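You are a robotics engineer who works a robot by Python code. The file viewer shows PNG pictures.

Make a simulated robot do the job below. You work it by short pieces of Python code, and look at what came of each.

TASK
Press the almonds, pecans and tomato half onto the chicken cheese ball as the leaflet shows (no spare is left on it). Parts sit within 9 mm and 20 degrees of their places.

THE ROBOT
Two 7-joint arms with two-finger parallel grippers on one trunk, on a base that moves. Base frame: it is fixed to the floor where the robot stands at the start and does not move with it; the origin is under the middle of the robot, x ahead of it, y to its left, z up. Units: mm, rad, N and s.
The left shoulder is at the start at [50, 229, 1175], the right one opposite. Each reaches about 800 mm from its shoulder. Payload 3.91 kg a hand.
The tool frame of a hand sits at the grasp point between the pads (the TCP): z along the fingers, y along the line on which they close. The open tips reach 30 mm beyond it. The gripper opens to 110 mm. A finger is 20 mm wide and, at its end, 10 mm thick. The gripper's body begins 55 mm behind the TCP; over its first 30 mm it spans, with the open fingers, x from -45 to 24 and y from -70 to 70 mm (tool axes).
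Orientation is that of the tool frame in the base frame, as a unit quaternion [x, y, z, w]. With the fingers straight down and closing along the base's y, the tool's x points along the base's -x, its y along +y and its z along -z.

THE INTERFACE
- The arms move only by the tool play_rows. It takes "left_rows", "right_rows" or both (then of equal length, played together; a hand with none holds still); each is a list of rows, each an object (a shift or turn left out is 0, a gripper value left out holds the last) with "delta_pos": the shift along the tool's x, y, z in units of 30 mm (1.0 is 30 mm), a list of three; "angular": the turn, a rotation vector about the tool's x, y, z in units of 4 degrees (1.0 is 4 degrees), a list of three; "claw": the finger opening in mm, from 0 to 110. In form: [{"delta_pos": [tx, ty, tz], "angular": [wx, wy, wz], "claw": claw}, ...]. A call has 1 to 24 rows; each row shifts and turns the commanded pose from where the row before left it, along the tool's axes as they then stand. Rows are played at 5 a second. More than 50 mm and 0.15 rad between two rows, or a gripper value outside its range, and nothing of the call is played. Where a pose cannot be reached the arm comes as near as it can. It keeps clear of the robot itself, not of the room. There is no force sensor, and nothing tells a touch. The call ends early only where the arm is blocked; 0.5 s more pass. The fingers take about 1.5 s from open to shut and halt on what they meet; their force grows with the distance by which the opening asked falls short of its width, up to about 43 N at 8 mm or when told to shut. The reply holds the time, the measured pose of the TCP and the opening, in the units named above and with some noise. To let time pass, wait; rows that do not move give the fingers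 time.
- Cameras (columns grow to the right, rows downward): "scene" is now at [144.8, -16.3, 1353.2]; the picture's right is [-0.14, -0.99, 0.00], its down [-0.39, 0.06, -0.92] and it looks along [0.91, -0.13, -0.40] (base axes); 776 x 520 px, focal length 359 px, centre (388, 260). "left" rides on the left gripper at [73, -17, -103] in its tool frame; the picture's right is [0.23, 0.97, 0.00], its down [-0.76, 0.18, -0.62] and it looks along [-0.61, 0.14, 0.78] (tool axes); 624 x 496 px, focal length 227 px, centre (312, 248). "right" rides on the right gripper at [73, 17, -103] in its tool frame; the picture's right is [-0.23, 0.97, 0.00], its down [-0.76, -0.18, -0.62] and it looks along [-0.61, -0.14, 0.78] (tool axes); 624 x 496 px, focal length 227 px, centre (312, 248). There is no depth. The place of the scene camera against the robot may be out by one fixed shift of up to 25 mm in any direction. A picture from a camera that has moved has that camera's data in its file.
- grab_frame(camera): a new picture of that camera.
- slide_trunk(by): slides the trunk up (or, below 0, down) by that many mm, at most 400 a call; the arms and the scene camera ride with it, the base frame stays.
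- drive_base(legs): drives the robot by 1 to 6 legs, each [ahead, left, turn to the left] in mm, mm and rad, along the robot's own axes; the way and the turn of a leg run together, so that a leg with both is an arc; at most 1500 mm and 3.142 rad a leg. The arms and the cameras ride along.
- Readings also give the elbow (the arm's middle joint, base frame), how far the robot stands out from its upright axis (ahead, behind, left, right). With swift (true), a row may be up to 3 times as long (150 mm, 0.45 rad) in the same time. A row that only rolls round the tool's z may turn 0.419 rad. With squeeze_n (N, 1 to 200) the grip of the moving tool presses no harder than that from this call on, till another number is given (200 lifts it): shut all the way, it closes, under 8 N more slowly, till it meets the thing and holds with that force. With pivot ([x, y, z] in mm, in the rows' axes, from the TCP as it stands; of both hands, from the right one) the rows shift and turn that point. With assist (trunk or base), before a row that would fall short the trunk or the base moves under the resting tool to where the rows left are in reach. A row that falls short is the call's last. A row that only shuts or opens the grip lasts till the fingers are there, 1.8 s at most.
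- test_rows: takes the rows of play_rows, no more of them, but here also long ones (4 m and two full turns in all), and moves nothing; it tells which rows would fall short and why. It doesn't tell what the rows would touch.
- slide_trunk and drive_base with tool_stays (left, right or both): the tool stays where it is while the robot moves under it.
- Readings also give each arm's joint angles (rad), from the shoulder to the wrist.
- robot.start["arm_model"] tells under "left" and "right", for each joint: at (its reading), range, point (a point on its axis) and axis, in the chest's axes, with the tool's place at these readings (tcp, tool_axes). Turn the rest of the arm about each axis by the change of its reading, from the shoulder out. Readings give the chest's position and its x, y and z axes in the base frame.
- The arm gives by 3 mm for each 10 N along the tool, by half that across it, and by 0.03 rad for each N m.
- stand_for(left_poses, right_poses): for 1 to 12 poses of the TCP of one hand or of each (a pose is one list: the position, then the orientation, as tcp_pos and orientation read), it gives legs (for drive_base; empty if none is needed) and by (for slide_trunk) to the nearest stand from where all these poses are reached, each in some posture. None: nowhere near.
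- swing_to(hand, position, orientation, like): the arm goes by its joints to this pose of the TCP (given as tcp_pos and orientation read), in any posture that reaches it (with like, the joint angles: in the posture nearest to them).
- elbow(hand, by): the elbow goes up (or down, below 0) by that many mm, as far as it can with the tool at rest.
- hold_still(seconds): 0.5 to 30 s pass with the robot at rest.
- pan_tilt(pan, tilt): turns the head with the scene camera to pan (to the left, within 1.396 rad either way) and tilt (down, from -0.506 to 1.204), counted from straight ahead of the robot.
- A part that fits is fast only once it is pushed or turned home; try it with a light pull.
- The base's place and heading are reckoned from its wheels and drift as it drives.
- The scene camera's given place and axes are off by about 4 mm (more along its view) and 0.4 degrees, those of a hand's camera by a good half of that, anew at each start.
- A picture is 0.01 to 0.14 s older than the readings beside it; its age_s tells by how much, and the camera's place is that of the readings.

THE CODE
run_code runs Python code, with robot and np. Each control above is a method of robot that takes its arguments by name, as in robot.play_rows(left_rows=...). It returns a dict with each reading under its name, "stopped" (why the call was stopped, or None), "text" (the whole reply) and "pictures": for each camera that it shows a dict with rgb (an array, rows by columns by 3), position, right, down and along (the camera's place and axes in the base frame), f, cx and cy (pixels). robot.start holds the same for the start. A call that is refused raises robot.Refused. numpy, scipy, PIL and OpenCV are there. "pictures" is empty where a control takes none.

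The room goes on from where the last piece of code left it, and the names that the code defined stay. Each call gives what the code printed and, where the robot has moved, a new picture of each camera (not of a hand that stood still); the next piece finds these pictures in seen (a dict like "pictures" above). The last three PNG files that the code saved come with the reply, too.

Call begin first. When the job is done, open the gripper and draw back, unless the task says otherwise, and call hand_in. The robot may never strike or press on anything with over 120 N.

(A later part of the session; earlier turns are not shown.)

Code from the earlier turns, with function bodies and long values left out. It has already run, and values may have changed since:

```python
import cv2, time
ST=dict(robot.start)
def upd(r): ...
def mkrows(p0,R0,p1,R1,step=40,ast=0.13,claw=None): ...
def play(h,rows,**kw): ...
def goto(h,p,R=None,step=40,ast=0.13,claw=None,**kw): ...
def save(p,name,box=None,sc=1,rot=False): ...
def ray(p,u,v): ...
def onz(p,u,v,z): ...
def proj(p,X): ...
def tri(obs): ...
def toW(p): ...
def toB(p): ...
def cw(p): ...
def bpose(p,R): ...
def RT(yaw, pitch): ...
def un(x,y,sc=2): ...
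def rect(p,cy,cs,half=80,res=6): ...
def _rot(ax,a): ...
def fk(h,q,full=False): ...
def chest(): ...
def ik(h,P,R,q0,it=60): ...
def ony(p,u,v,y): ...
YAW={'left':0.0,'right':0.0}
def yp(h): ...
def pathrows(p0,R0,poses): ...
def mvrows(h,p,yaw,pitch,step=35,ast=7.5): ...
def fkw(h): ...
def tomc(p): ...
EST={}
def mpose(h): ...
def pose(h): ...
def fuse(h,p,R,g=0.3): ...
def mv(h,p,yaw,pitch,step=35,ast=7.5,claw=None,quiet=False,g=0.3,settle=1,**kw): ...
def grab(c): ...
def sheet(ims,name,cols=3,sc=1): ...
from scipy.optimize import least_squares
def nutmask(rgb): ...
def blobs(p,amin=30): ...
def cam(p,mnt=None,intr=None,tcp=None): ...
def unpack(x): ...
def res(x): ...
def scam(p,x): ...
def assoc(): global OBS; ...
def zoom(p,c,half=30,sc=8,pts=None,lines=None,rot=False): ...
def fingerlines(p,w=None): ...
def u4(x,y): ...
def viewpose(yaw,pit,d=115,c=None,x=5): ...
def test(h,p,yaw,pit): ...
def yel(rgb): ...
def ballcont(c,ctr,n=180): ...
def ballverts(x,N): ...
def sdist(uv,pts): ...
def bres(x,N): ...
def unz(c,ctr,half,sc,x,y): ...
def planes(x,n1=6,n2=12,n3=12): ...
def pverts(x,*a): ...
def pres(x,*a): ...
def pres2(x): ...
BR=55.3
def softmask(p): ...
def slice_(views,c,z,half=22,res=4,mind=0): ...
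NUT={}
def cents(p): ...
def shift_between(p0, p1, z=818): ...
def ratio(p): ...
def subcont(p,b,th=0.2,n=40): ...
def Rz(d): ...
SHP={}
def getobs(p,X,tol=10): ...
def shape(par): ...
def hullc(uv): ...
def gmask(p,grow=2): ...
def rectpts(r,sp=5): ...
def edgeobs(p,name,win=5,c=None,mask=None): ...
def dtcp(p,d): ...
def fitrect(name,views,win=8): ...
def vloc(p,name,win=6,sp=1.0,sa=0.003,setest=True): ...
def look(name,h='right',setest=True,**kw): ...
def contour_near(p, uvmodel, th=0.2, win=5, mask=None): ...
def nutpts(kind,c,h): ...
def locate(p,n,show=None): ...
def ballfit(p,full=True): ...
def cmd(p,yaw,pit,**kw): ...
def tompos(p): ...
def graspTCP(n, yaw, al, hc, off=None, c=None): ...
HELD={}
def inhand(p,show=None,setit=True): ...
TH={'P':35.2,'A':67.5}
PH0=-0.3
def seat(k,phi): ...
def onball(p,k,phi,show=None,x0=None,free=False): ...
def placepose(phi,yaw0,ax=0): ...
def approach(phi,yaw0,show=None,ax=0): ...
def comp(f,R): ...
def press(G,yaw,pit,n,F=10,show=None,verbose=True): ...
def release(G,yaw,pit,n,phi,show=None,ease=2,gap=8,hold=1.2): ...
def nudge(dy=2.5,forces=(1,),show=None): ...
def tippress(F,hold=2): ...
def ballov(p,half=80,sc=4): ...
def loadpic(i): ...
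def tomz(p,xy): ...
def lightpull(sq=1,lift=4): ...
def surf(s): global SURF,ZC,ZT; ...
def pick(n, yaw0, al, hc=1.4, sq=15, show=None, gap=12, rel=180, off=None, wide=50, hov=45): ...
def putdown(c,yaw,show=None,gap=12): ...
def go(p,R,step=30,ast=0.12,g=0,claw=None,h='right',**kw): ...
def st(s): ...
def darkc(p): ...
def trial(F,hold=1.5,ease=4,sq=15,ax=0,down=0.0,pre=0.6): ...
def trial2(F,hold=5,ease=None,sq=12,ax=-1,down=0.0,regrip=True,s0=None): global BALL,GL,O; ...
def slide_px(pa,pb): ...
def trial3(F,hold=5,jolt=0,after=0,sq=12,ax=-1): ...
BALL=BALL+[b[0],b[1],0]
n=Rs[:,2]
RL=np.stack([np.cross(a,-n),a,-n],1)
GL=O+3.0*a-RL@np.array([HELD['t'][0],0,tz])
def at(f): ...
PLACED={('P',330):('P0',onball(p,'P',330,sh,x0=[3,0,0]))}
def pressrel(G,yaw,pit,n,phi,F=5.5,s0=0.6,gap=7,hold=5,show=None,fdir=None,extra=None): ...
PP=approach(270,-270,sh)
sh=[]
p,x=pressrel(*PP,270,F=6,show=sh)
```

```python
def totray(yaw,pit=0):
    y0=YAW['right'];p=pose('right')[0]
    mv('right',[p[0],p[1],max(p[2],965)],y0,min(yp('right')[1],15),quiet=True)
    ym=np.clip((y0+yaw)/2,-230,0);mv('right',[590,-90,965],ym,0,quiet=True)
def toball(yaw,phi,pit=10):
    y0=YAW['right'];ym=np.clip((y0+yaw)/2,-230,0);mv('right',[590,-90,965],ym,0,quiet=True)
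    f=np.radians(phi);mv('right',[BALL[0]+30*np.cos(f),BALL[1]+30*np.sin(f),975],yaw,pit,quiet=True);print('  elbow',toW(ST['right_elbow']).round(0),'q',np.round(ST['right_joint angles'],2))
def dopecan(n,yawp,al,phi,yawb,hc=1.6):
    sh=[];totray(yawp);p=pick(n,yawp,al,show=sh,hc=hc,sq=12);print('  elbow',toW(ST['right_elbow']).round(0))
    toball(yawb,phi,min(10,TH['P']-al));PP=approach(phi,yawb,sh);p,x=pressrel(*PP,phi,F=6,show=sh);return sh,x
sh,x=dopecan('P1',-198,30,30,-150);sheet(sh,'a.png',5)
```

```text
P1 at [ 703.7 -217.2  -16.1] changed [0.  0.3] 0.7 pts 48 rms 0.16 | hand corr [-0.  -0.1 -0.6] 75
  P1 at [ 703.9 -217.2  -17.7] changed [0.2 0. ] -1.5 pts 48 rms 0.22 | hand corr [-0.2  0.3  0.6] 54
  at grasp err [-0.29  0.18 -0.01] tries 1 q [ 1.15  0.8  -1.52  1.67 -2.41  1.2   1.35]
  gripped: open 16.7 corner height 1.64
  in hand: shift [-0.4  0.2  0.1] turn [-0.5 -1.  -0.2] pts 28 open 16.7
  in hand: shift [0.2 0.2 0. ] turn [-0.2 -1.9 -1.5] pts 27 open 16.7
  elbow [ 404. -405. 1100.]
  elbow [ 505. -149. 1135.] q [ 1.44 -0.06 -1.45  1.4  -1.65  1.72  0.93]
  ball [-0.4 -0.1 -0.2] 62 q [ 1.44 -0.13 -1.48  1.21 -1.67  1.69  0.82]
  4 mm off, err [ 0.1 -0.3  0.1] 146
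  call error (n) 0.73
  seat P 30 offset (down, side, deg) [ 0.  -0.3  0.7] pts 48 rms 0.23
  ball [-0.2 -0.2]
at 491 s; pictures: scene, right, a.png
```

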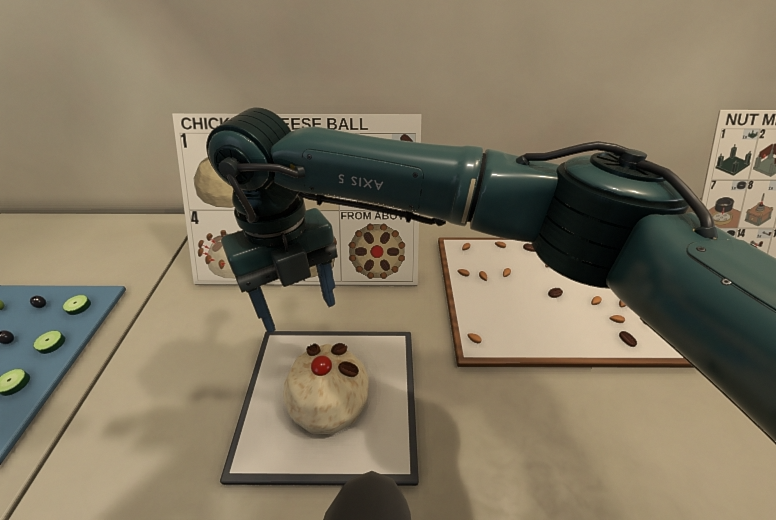

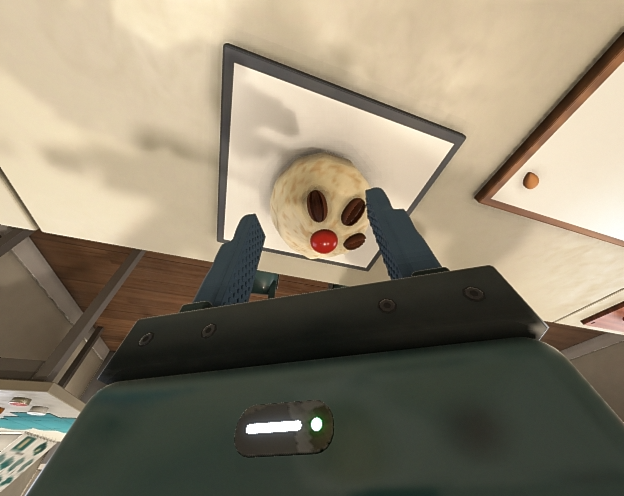

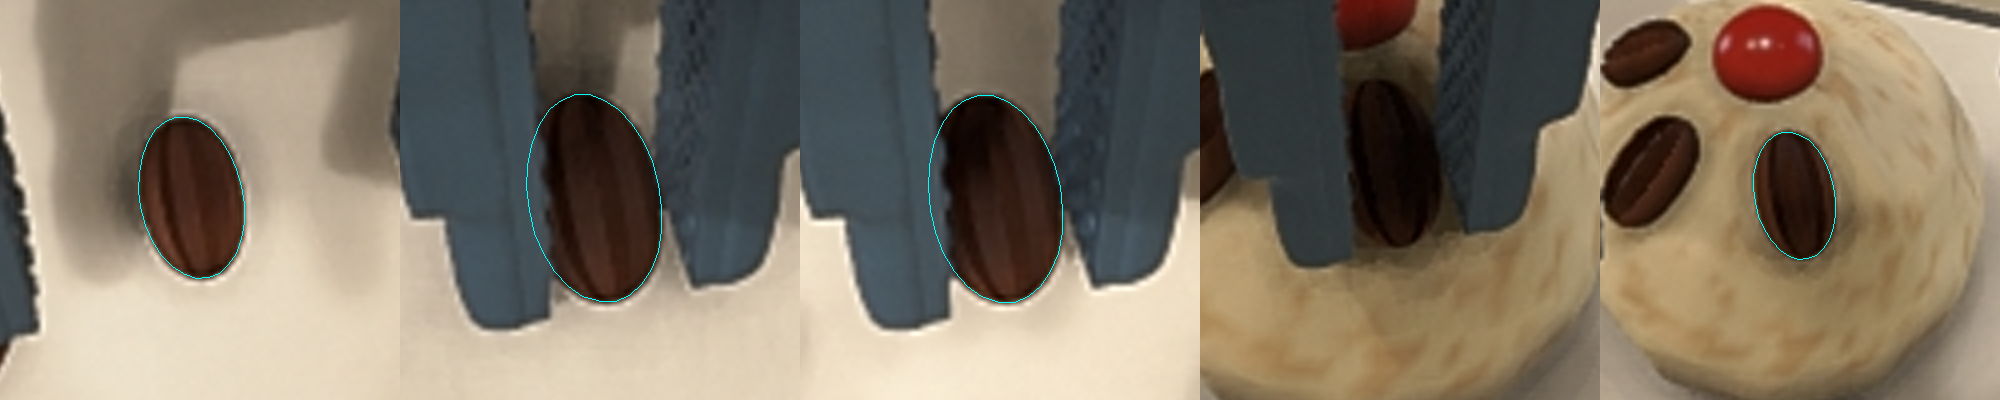

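```python
sh,x=dopecan('P2',-67,18,90,-90,hc=1.7)
if x is not None:
    sh2,x=dopecan('P4',-157,20,150,-30,hc=1.7);sh+=sh2
sheet(sh,'a.png',5)
```

```text
P2 at [ 707.3 -267.   -66.4] changed [-0.3 -0.3] 0.9 pts 48 rms 0.15 | hand corr [-0.3  0.  -0.2] 55
  P2 at [ 707.1 -267.1  -66.3] changed [-0.2 -0.1] 0.1 pts 48 rms 0.19 | hand corr [ 0.7 -0.  -0.1] 45
  at grasp err [-0.06  0.    0.23] tries 1 q [ 1.22  0.66 -1.37  0.87 -1.46  1.46 -1.83]
  gripped: open 16.7 corner height 1.69
  in hand: shift [0.3 0.4 0.1] turn [-0.3  7.5 -1.8] pts 32 open 16.7
  in hand: shift [ 0.1 -0.2 -0. ] turn [ 0.2  1.7 -0.8] pts 30 open 16.7
  elbow [ 438. -377. 1105.]
  elbow [ 498. -120. 1160.] q [ 1.53 -0.17 -1.57  1.4  -1.61  1.75 -0.01]
  ball [-0.4 -1.1 -0.3] 49 q [ 1.51 -0.41 -1.65  1.06 -1.62  1.8  -0.09]
  4 mm off, err [0.4 0.4 0.2] 150
  call error (n) -0.64
  seat P 90 offset (down, side, deg) [-0.2 -0.5 -0.4] pts 48 rms 0.18
  ball [ 0.  -0.7]
  P4 at [ 609.5 -349.1 -156.8] changed [-0.3  0.3] 0.4 pts 48 rms 0.22 | hand corr [1.5 0.2 0. ] 80
  P4 at [ 609.5 -349.2 -157.2] changed [ 0.  -0.1] -0.3 pts 48 rms 0.27 | hand corr [ 0.7 -0.2 -0.1] 58
  at grasp err [-0.16 -0.71  0.44] tries 1 q [ 1.09  1.32 -1.48  1.76 -1.8   0.88  0.09]
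  gripped: open 16.4 corner height 1.95
  in hand: shift [-0.4  0.2 -0.1] turn [-0.1  4.5 -0.7] pts 32 open 16.4
  in hand: shift [ 0.4 -0.1 -0.1] turn [ 0.2  3.2 -2. ] pts 33 open 16.4
  elbow [ 276. -489. 1145.]
  elbow [ 508. -146. 1170.] q [ 1.54 -0.07 -1.6   1.7  -1.74  1.66 -0.84]
  ball [ 2.  -1.  -1.3] 22 q [ 1.53 -0.2  -1.67  1.72 -1.79  1.69 -0.7 ]
  4 mm off, err [-0.5  0.1 -0.1] 137
  call error (n) 1.31
  seat P 150 offset (down, side, deg) [ 0.1 -0.3 -0.2] pts 48 rms 0.15
  ball [0.2 0.1]
at 544 s; pictures: scene, right, a.png
```

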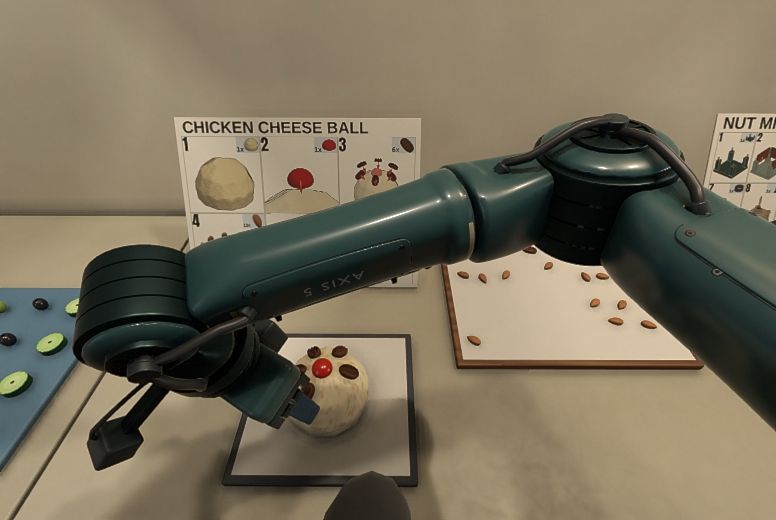

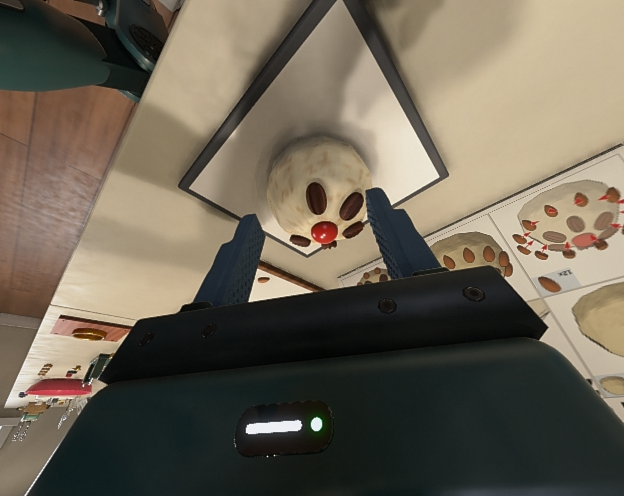

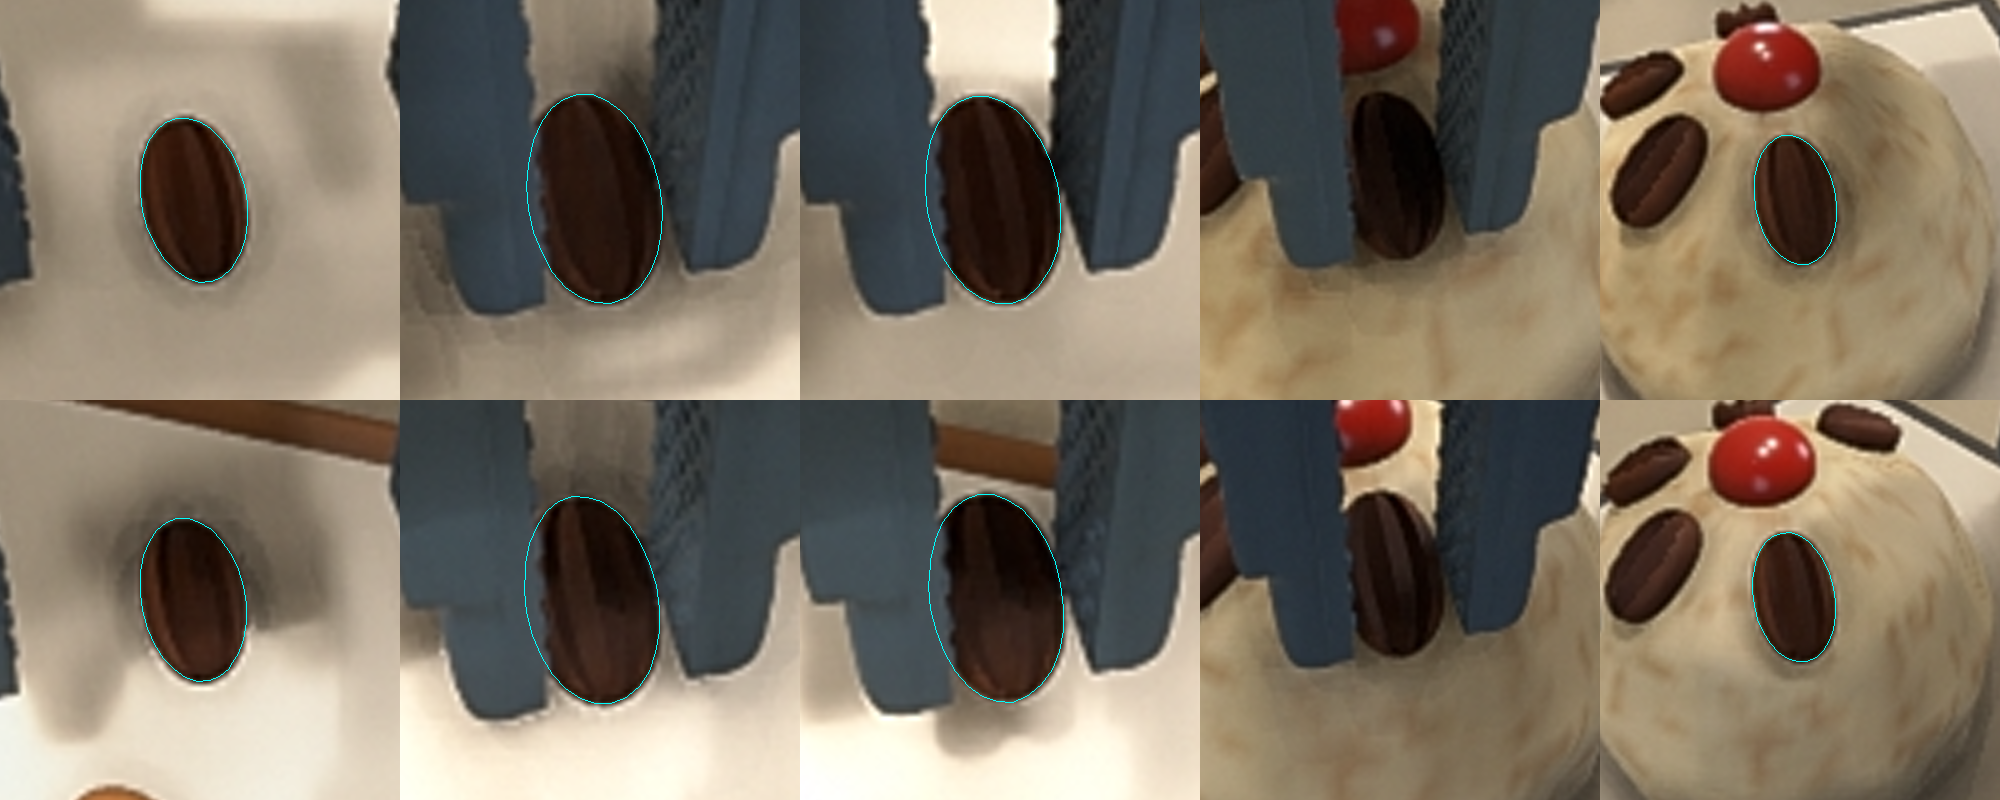

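```python
totray(-190);NUT['P6']=dict(c=np.array([844,-416.]),h=170.)
mv('right',[740,-380,930],-190,-25,quiet=True)
G=graspTCP('P6',-190,38,1.5);print(G,test('right',G,-190,-38))
mv('right',G+[0,0,50],-190,-38,claw=50);p=look('tray');sh=[];locate(p,'P6',sh);sheet(sh,'a.png',1);print(toW(ST['right_elbow']))
```

```text
[ 832.219 -413.923  845.497] every row is in reach
right at [ 832.8 -412.9  894.2] err [ 0.6  1.1 -1.3] ang 0.22 open 51.5 q [ 1.22  0.76 -1.35  0.82 -1.94  0.75  0.33] cz 1179.9
  P6 at [ 841.5 -414.5  173.1] changed [-2.5  1.5] 3.1 pts 48 rms 0.14 | hand corr [1.5 0.3 0.9] 57
[ 425.001 -388.391 1104.8  ]
at 552 s; pictures: scene, right, a.png
```

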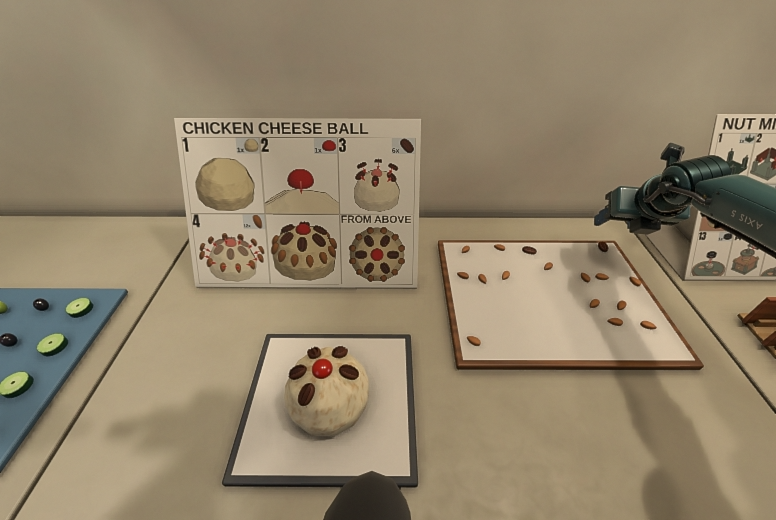

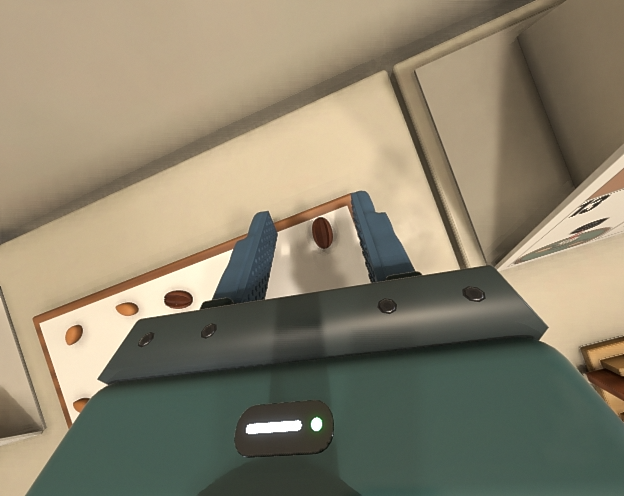

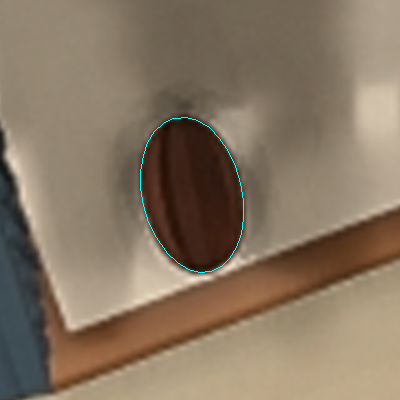

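```python
sh=[];p=pick('P6',-187,38,show=sh,hc=1.5,sq=12)
mv('right',[740,-380,940],-187,-25,quiet=True)
toball(30,210,-3);PP=approach(210,30,sh);p,x=pressrel(*PP,210,F=6.5,show=sh);sheet(sh,'a.png',5)
```

```text
P6 at [ 841.9 -414.5  171.7] changed [0.4 0. ] -1.4 pts 48 rms 0.2 | hand corr [0.2 0.3 0.5] 62
  P6 at [ 841.9 -414.6  170.9] changed [-0.1 -0.1] -0.8 pts 48 rms 0.19 | hand corr [-0.2  0.1  0.2] 48
  at grasp err [-0.1   0.   -0.02] tries 1 q [ 1.14  0.7  -1.34  0.72 -1.92  0.64  0.27]
  gripped: open 16.6 corner height 1.49
  in hand: shift [-0.2  0.4  0.1] turn [-0.1  0.5 -0.6] pts 27 open 16.6
  in hand: shift [ 0.2 -0.1  0.1] turn [-0.1 -2.5  0.1] pts 20 open 16.6
  elbow [ 509. -192. 1152.] q [ 1.49  0.07 -1.54  1.72 -1.59  1.64 -2.01]
  ball [ 0.7  0.2 -0.8] 36 q [ 1.46  0.11 -1.57  1.84 -1.63  1.61 -1.93]
  4 mm off, err [-0.   0.4  0.7] 142
  call error (n) 0.01
  seat P 210 offset (down, side, deg) [ 0.4 -0.2  1.1] pts 48 rms 0.16
  ball [-0.1  0.2]
at 578 s; pictures: scene, right, a.png
```

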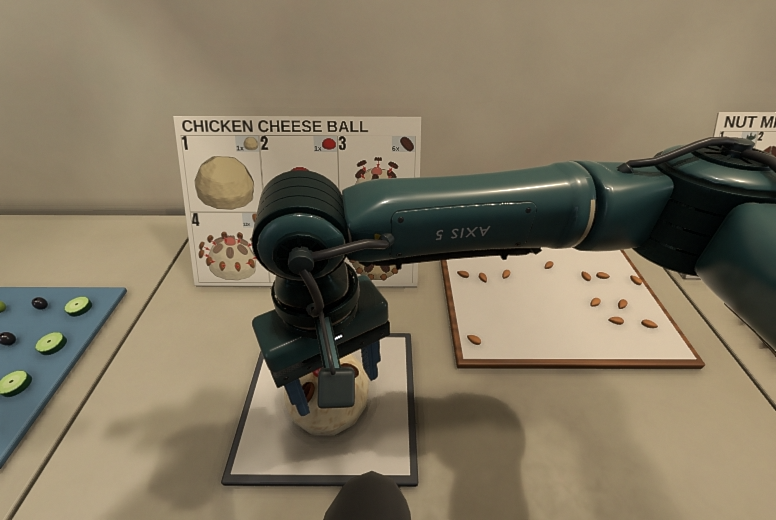

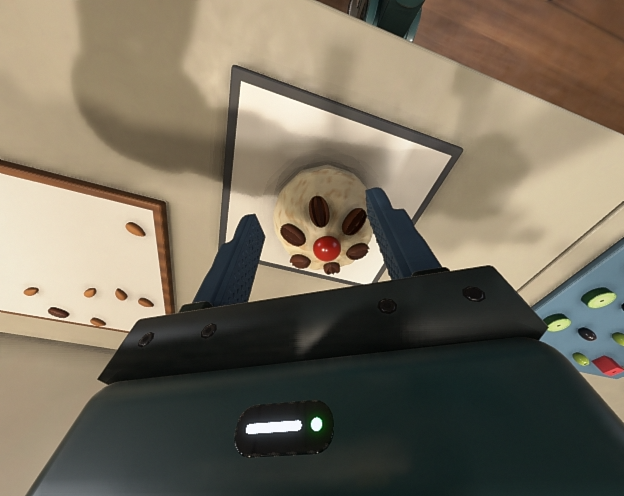

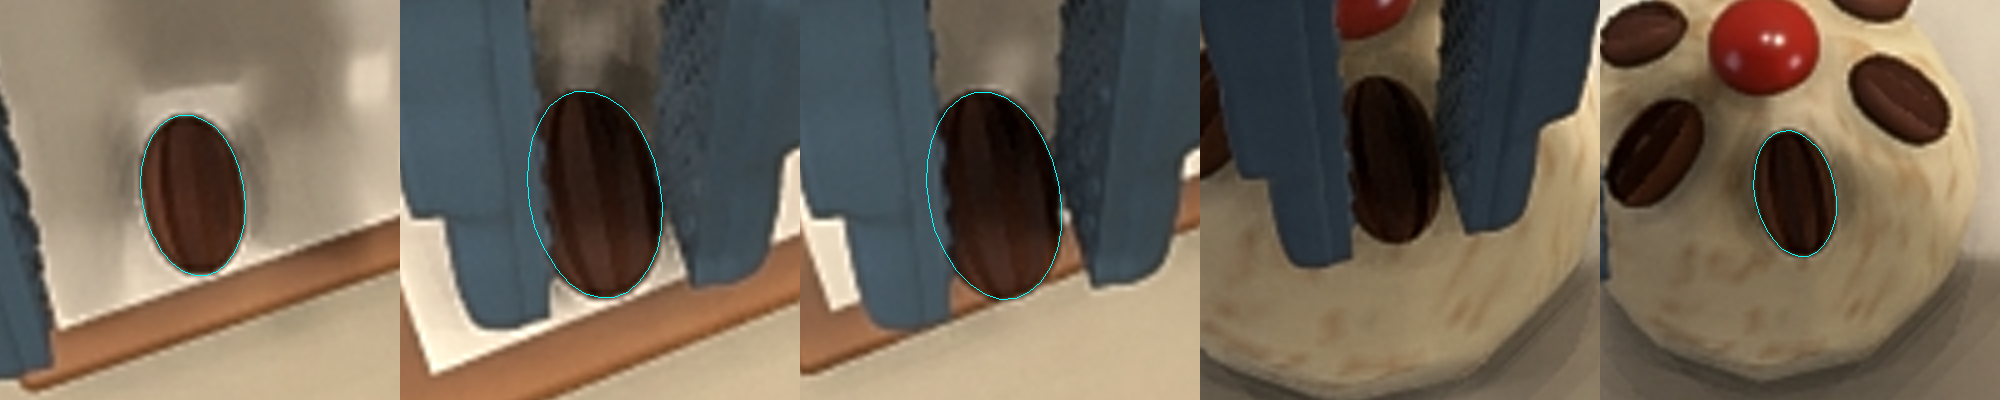

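```python
SV=[]
for yaw in (30,-90,-210):
    mv('right',viewpose(yaw,0,118,c=BALL+[0,0,20]),yaw,0,claw=100,quiet=True);play('right',[{'claw':100}]);SV.append(look('plate'))
ON={('T',0):np.array([0,0,0.])};ON.update({k:np.array(v[1]) for k,v in PLACED.items()})
SP={k:shape(SHP[k]) for k in 'TPA'}
def partpts(key,x,B=None,dyaw=0):
    B=BALL if B is None else B
    if key[0]=='T': P=SP['T']+[x[0],x[1],BR+0.3]
    else:
        O,Rs=seat(*key);P=(SP[key[0]]@Rz(x[2]).T+[x[0],x[1],0.3])@Rs.T+(O-BALL)
    return P@Rz(dyaw).T+B
def partobs(p,keys,B,dyaw,win):
    c=cam(p);m=gmask(p,2);out={}
    uvs={k:proj(c,partpts(k,ON[k],B,dyaw)) for k in ON}
    for k in keys:
        nn=np.array([0,0,1.]) if k[0]=='T' else seat(*k)[1][:,2];v=c['position']-(B+BR*nn);v/=np.linalg.norm(v)
        if v@nn<0.35: continue
        mk=m.copy()
        for j,uv in uvs.items():
            if j!=k: cv2.fillConvexPoly(mk,cv2.convexHull(np.round(uv).astype(np.int32)),1)
        u=contour_near(p,uvs[k],win=win,th={'T':0.27,'P':0.22,'A':0.24}[k[0]],mask=mk)
        if len(u)>=14: out[k]=u
    return out
def findball(p,setit=True,verbose=True):
    global BALL,PH0
    x=np.zeros(3);c=cam(p)
    for win in (6,3):
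        ob=partobs(p,list(ON),BALL+[x[0],x[1],0],x[2],win)
        s=least_squares(lambda x:np.r_[np.concatenate([sdist(proj(c,partpts(k,ON[k],BALL+[x[0],x[1],0],x[2])),u) for k,u in ob.items()]),x[2]*0.5],x,loss='soft_l1',f_scale=0.5);x=s.x
    if verbose: print('  ball by marks',x.round(2),len(ob),'rms',s.fun.std().round(2),'by outline',ballfit(p,False)[0][:2].round(1))
    if setit: BALL=BALL+[x[0],x[1],0];PH0+=x[2]
    return x
bs=np.array([ballfit(p,False)[0] for p in SV]);print(bs);BALL=BALL+[*bs[:,:2].mean(0),0]
def survey(views,keys):
    obs=[partobs(p,keys,BALL,0,4) for p in views]
    for k in keys:
        oo=[(cam(p),o[k]) for p,o in zip(views,obs) if k in o]
        if not oo: print(k,'not seen');continue
        s=least_squares(lambda x:np.r_[np.concatenate([sdist(proj(c,partpts(k,x)),u) for c,u in oo]),x[2]*0.01],ON[k],loss='soft_l1',f_scale=0.5,x_scale=[1,1,5]);ON[k]=s.x;print(k,s.x.round(1),len(oo),s.fun.std().round(2))
survey(SV,list(ON))
for p in SV: findball(p,False)
def boxd(X,lo,hi): d=np.maximum(np.array(lo)-X,X-np.array(hi)); return np.where((d<0).all(1),d.max(1),np.linalg.norm(np.maximum(d,0),axis=1)).min()
def fingerclear(X,P,R,w):
    Y=(X-P)@R;Y[:,1]=abs(Y[:,1]);return min(boxd(Y,[-10,w/2,14],[10,w/2+10,30]),boxd(Y,[-11,w/2,-55],[11,w/2+18,14]),boxd(Y,[-45,0,-90],[24,70,-55]))
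TRAY=['A%d'%i for i in range(14)]+['P5']
NUT['A9']=dict(c=np.array([743,-434.]),h=25.)
def trayclear(n,yaw,al,w=22):
    G=graspTCP(n,yaw,al,1.3);return min((round(fingerclear(nutpts(j[0],NUT[j]['c'],NUT[j]['h']),G,RT(yaw,-al),w),1),j) for j in TRAY if j!=n)
def reach(P,R): return np.linalg.norm(P-190*R[:,2]-(chest()[0]+[50,-229,0]))
for n_ in TRAY[:-1]:
    y=NUT[n_]['h']+180;print(n_,NUT[n_]['c'].round(),round(NUT[n_]['h']),[(al,int(reach(graspTCP(n_,y,al,1.3),RT(y,-al))),trayclear(n_,y,al)[0].item()) for al in (50,20,0,-20,-35)])
sheet([zoom(p,(311,160),90,4,rot=True) for p in SV],'a.png',3,0.9)
```

```text
[[ 0.217  0.007 -0.001]
 [-0.157  0.355 -0.   ]
 [-0.239  0.078 -0.003]]
('T', 0) [-0.1  0.4  0. ] 3 0.52
('P', 330) [4.1 0.6 0.8] 3 0.55
('P', 270) [-0.1  0.9 -2.2] 3 0.71
('P', 30) [ 0.4 -0.5  1.1] 3 0.55
('P', 90) [ 0.3 -0.7  0.3] 3 0.54
('P', 150) [ 0.6 -0.2 -1.3] 3 0.65
('P', 210) [ 0.8 -0.1  1.1] 3 0.51
  ball by marks [ 0.56  0.08 -0.02] 7 rms 0.35 by outline [ 0.3 -0.1]
  ball by marks [-0.22 -0.53 -0.05] 7 rms 0.37 by outline [-0.1  0.1]
  ball by marks [-0.32  0.4  -0.09] 7 rms 0.37 by outline [-0.2 -0.1]
A0 [ 611. -105.] 54 [(50, 384, 111.8), (20, 401, 107.3), (0, 443, 102.4), (-20, 496, 91.0), (-35, 543, 76.0)]
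A1 [ 758. -110.] 59 [(50, 524, 9.3), (20, 545, 16.0), (0, 581, 11.4), (-20, 628, 7.3), (-35, 669, 10.4)]
A2 [ 750. -145.] -156 [(50, 743, 2.9), (20, 640, 5.2), (0, 574, 1.1), (-20, 514, 1.4), (-35, 479, 3.9)]
A3 [ 759. -191.] 146 [(50, 735, 21.2), (20, 639, 18.2), (0, 580, 21.7), (-20, 529, 22.0), (-35, 500, 19.3)]
A4 [ 783. -281.] 132 [(50, 758, 11.2), (20, 666, 14.8), (0, 610, 15.6), (-20, 562, 17.4), (-35, 536, 18.3)]
A5 [ 834. -125.] 156 [(50, 816, 30.1), (20, 719, 35.7), (0, 657, 35.5), (-20, 601, 37.4), (-35, 568, 38.5)]
A6 [ 840. -199.] 54 [(50, 602, 18.8), (20, 622, 28.9), (0, 656, 26.5), (-20, 699, 21.6), (-35, 736, 23.5)]
A7 [ 753. -341.] 10 [(50, 480, -0.0), (20, 533, -0.2), (0, 590, -0.2), (-20, 654, -0.2), (-35, 705, -0.2)]
A8 [ 755. -374.] -97 [(50, 616, 9.1), (20, 596, 16.0), (0, 602, 11.6), (-20, 621, 7.3), (-35, 643, 10.4)]
A9 [ 743. -434.] 25 [(50, 547, 23.0), (20, 573, 26.3), (0, 612, 27.6), (-20, 660, 27.9), (-35, 701, 25.3)]
A10 [ 689. -332.] 126 [(50, 684, 9.1), (20, 589, 14.1), (0, 532, 13.3), (-20, 484, 11.3), (-35, 459, 10.6)]
A11 [ 685. -378.] 133 [(50, 708, 19.1), (20, 607, 12.8), (0, 543, 15.6), (-20, 487, 14.9), (-35, 455, 12.9)]
A12 [ 650. -351.] 79 [(50, 572, 5.6), (20, 518, 10.3), (0, 500, 9.7), (-20, 497, 10.0), (-35, 506, 11.0)]
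A13 [ 642. -402.] -112 [(50, 553, 13.7), (20, 516, 21.9), (0, 512, 21.3), (-20, 522, 17.3), (-35, 541, 19.1)]
at 587 s; pictures: scene, right, a.png
```

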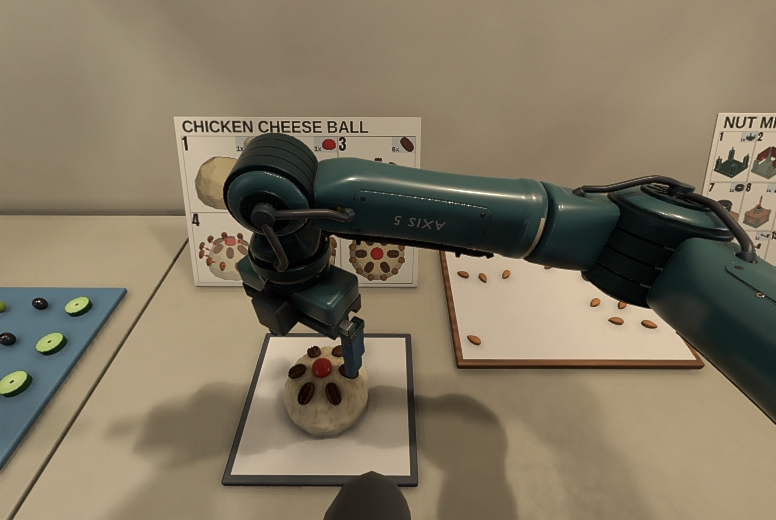

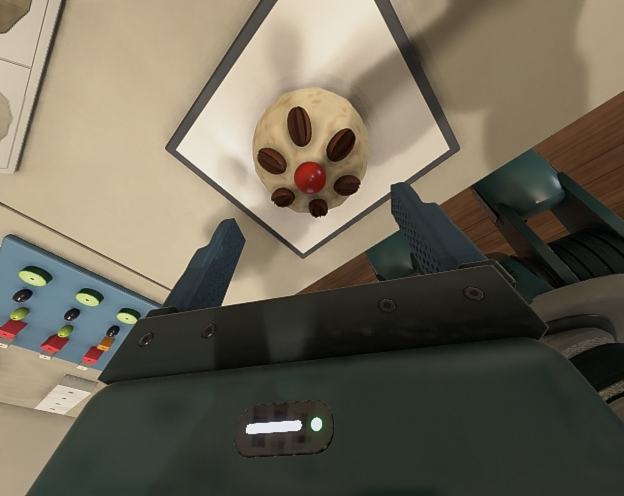

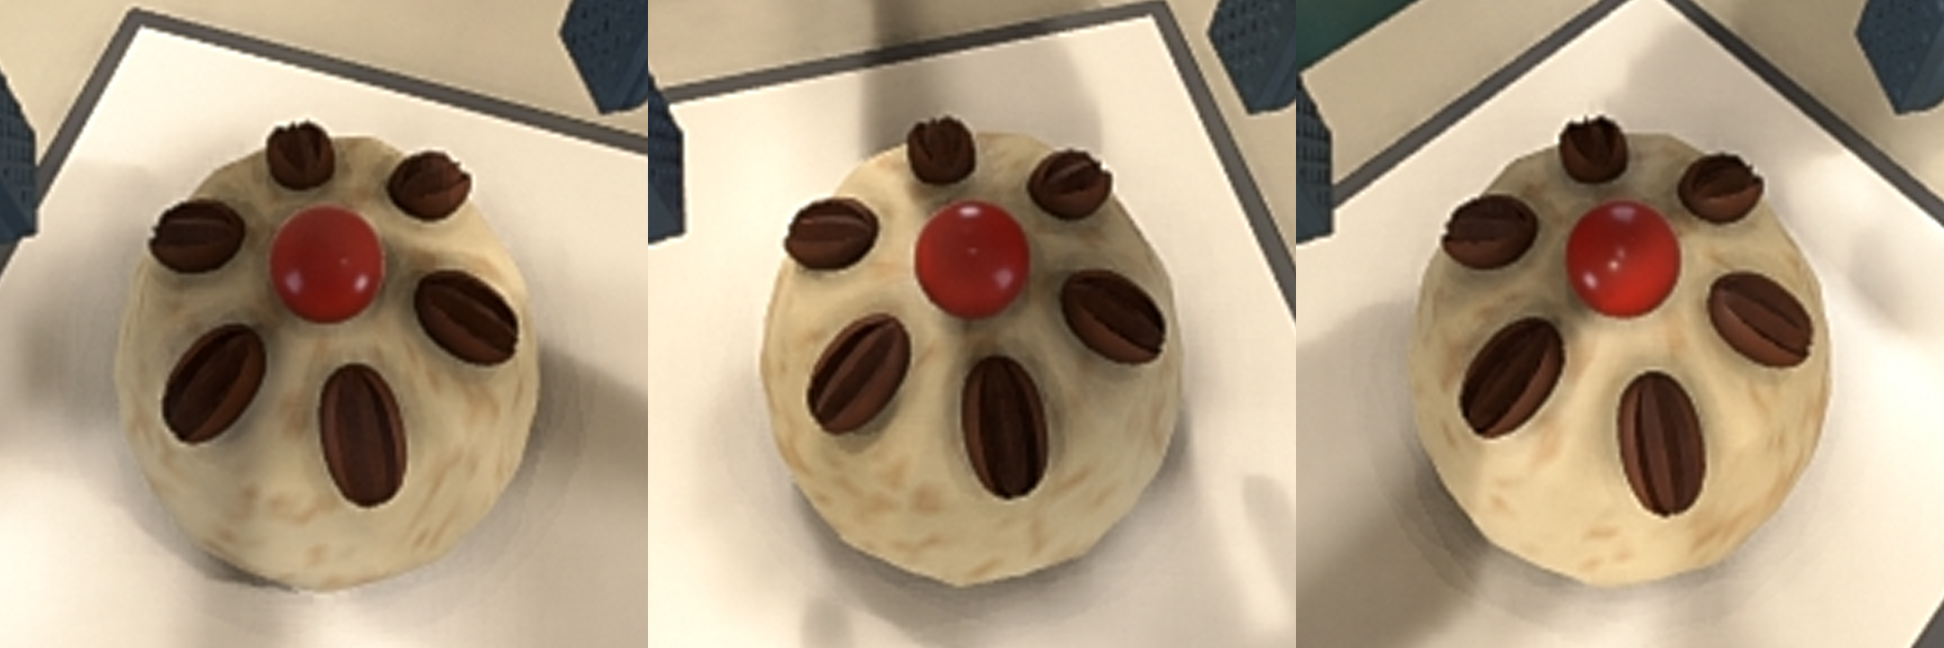

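```python
def hoverp(G,n,R): return G+16*n-30*R[:,2]
def approach(phi,yaw0,show=None,ax=0):
    G,yaw,pit,n=placepose(phi,yaw0,ax);R=RT(yaw,pit)
    mv('right',hoverp(G,n,R),yaw,pit,quiet=True,step=25);p=look('plate');findball(p,False)
    mv('right',G+12*n,yaw,pit,step=12,quiet=True,g=0);p=look('plate')
    cmd(G+4*n,yaw,pit,step=5);p=look('plate');print('  4 mm off, err',(p['tcp'][0]-G-4*n).round(1),p['n'],'q',np.round(ST['right_joint angles'],2))
    if show is not None: inhand(p,show,setit=False)
    return G,yaw,pit,n
def toball(yaw,phi,pit=10):
    y0=YAW['right'];P=pose('right')[0];mv('right',[P[0]-10,P[1],P[2]+45],y0,max(yp('right')[1],-30),quiet=True)
    ym=np.clip((y0+yaw)/2,-230,0);mv('right',[590,-90,965],ym,0,quiet=True)
    f=np.radians(phi);mv('right',[BALL[0]+35*np.cos(f),BALL[1]+35*np.sin(f),965],yaw,pit,quiet=True);print('  elbow',toW(ST['right_elbow']).round(0))
sh=[];totray(-126);mv('right',[600,-120,920],-126,-35,quiet=True)
p=pick('A0',-126,50,show=sh,hc=1.3,sq=12,gap=10,off=0.3,hov=35)
toball(-225,315);PP=approach(315,-225,sh);sheet(sh,'a.png',4,1.2)
```

```text
A0 at [ 611.3 -104.8   55.6] changed [0.3 0.7] 1.3 pts 48 rms 0.15 | hand corr [-0.2  0.2 -0.1] 69
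  A0 at [ 611.2 -104.7   55.4] changed [-0.1  0.1] -0.2 pts 48 rms 0.18 | hand corr [-0.1  0.4 -0.4] 55
  at grasp err [-0.   -0.06 -0.03] tries 1 q [ 0.88  1.05 -1.45  1.9  -1.93  0.36 -0.16]
  gripped: open 11.7 corner height 1.31
  in hand: shift [-0.3  0.4  0. ] turn [ 0.2 -3.2 -1.9] pts 24 open 11.7
  in hand: shift [-0.2 -0.2  0. ] turn [ 0.3 -1.   2.5] pts 17 open 11.7
  elbow [ 500. -218. 1105.]
Traceback (most recent call last):
  File "code73", line 16, in <module>
    toball(-225,315);PP=approach(315,-225,sh);sheet(sh,'a.png',4,1.2)
                        ~~~~~~~~^^^^^^^^^^^^^
  File "code73", line 5, in approach
    mv('right',hoverp(G,n,R),yaw,pit,quiet=True,step=25);p=look('plate');findball(p,False)
                                                                         ~~~~~~~~^^^^^^^^^
  File "code72", line 30, in findball
    s=least_squares(lambda x:np.r_[np.concatenate([sdist(proj(c,partpts(k,ON[k],BALL+[x[0],x[1],0],x[2])),u) for k,u in ob.items()]),x[2]*0.5],x,loss='soft_l1',f_scale=0.5);x=s.x
  File "code72", line 30, in <lambda>
    s=least_squares(lambda x:np.r_[np.concatenate([sdist(proj(c,partpts(k,ON[k],BALL+[x[0],x[1],0],x[2])),u) for k,u in ob.items()]),x[2]*0.5],x,loss='soft_l1',f_scale=0.5);x=s.x
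                                   ~~~~~~~~~~~~~~^^^^^^^^^^^^^^^^^^^^^^^^^^^^^^^^^^^^^^^^^^^^^^^^^^^^^^^^^^^^^^^^^^^^^^^^^^^^^^^^^^^
ValueError: need at least one array to concatenate
at 609 s; pictures: scene, right
```

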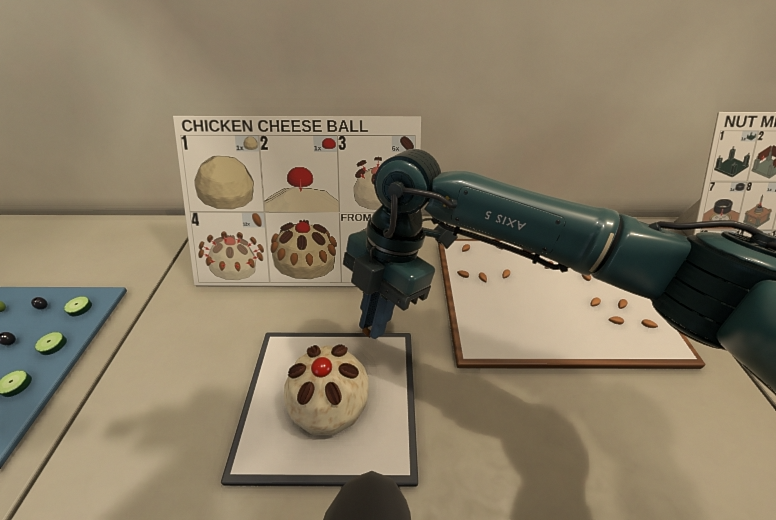

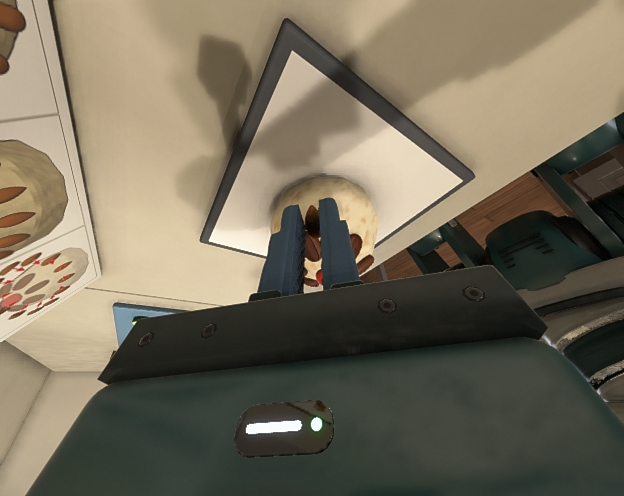

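```python
def approach(phi,yaw0,show=None,ax=0):
    G,yaw,pit,n=placepose(phi,yaw0,ax);R=RT(yaw,pit)
    mv('right',hoverp(G,n,R),yaw,pit,quiet=True,step=25);p=look('plate');b,nb=ballfit(p,False);print('  ball outline',b[:2].round(1),nb)
    if nb>25 and np.linalg.norm(b[:2])>3: raise RuntimeError('ball has moved')
    mv('right',G+12*n,yaw,pit,step=12,quiet=True,g=0);p=look('plate')
    cmd(G+4*n,yaw,pit,step=5);p=look('plate');print('  4 mm off, err',(p['tcp'][0]-G-4*n).round(1),p['n'],'q',np.round(ST['right_joint angles'],2))
    if show is not None: inhand(p,show,setit=False)
    return G,yaw,pit,n
PP=approach(315,-225,sh);sheet(sh,'a.png',4,1.2);print(HELD)
```

```text
ball outline [-1.1  0.9] 58
  4 mm off, err [ 0.4 -0.8 -0.3] 143 q [ 1.16  0.24 -1.38  1.47 -1.69  1.5   1.96]
  in hand: shift [0.5 0.1 0.1] turn [ 0.5 -5.3  0.2] pts 25 open 11.7
{'n': 'A0', 't': array([-9.038, -0.12 , 32.391]), 'R': array([[ 0.643, -0.002,  0.766],
       [-0.002, -1.   , -0.001],
       [ 0.766, -0.001, -0.643]]), 'al': 50, 'yaw': np.float64(-124.56916650623009), 'rel': np.float64(180.0), 'hc': np.float64(1.3077407195349224), 'dyaw': np.float64(2.47637434621427)}
at 611 s; pictures: scene, right, a.png
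```

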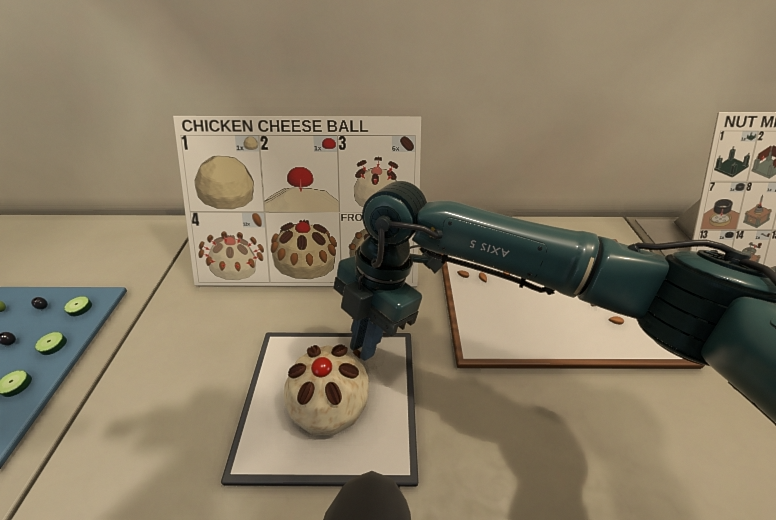

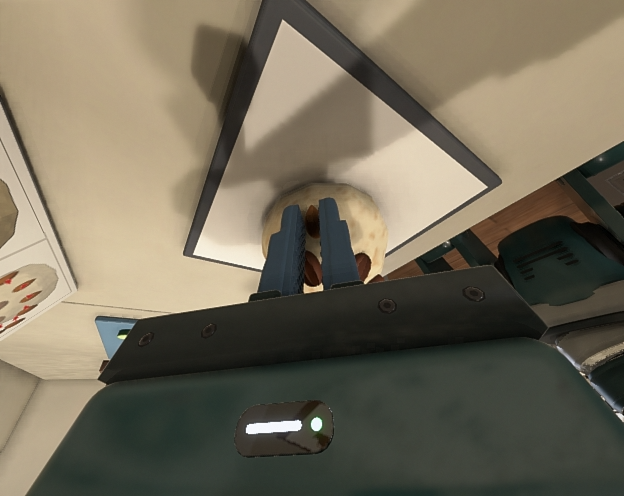

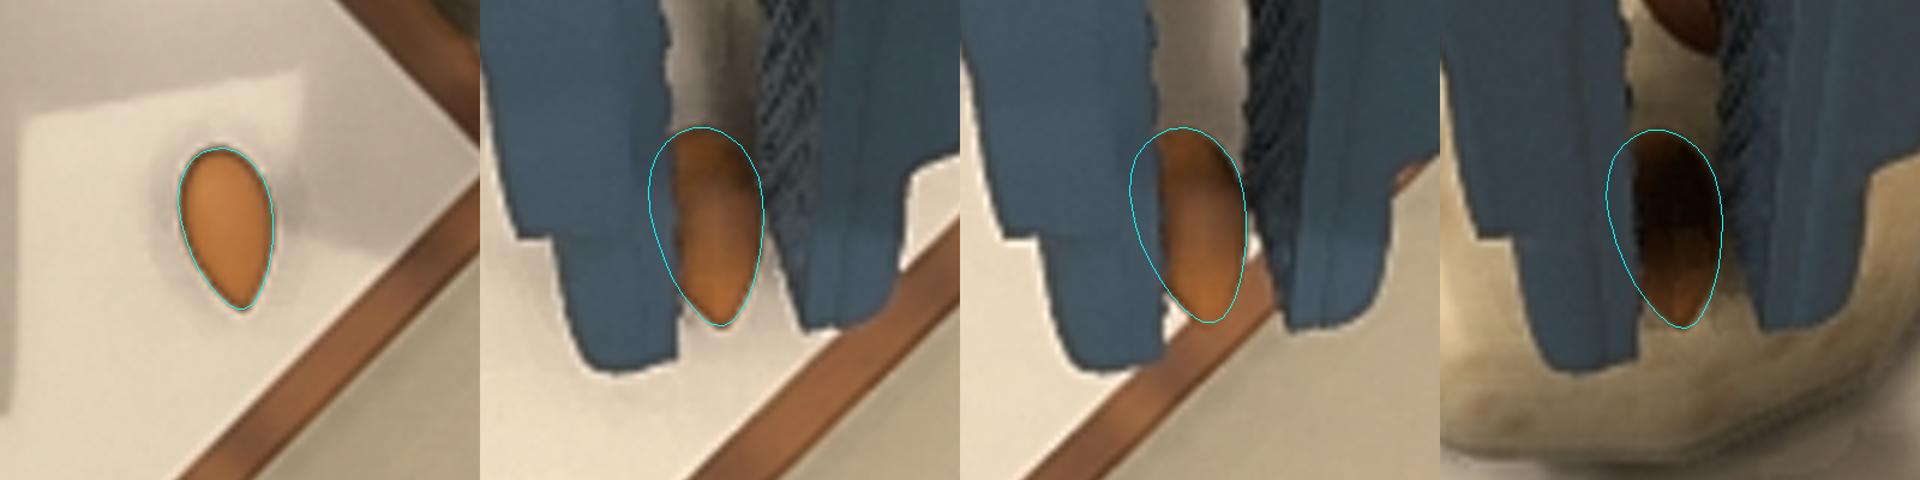

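```python
def pressA(G,yaw,pit,n,phi,over=2.3,s0=0.6,gap=7,hold=4,show=None):
    R=RT(yaw,pit);w=ST['right_opening'];C=G+s0*n;u=n-R[:,2];u/=np.linalg.norm(u);E=C-over*n
    poses=[(C+1.8*n,R),(C+0.6*n,R),(C+(E-C)*0.3,R),(C+(E-C)*0.7,R),(E,R)]+[(E,R)]*hold
    rows=pathrows(*pose('right'),poses)+[{'claw':w+gap},{'delta_pos':[0,0,0]},{'delta_pos':[0,0,0]}]
    back=[(E+s*u,R) for s in (2,5,9,14,20)]
    rows+=pathrows(E,R,back)+[{'delta_pos':[0,0,0]}]
    play('right',rows);EST['right']=back[-1];p=look('plate',sp=2);print('  call error (n)',((p['tcp'][0]-back[-1][0])@n).round(2))
    mv('right',hoverp(G,n,R)+[0,0,10],yaw,pit,step=15,quiet=True)
    mv('right',viewpose(yaw,5,112,c=BALL+[0,0,20]),yaw,5,quiet=True,step=20);play('right',[{'claw':95}]);p=look('plate');findball(p)
    x=onball(p,'A',phi,show)
    if x is not None: PLACED[('A',phi)]=(HELD['n'],x);ON[('A',phi)]=x;TRAY.remove(HELD['n'])
    return p,x
sh=[];p,x=pressA(*PP,315,show=sh);sh.append(zoom(p,(311,160),100,2,rot=True));sheet(sh,'a.png',2,1.6)
```

```text
call error (n) -0.1
  ball by marks [-0.52  0.55 -0.16] 7 rms 0.4 by outline [-0.5  0.3]
  seat A 315 offset (down, side, deg) [ 2.1  0.  -0.3] pts 48 rms 0.25
at 619 s; pictures: scene, right, a.png
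```

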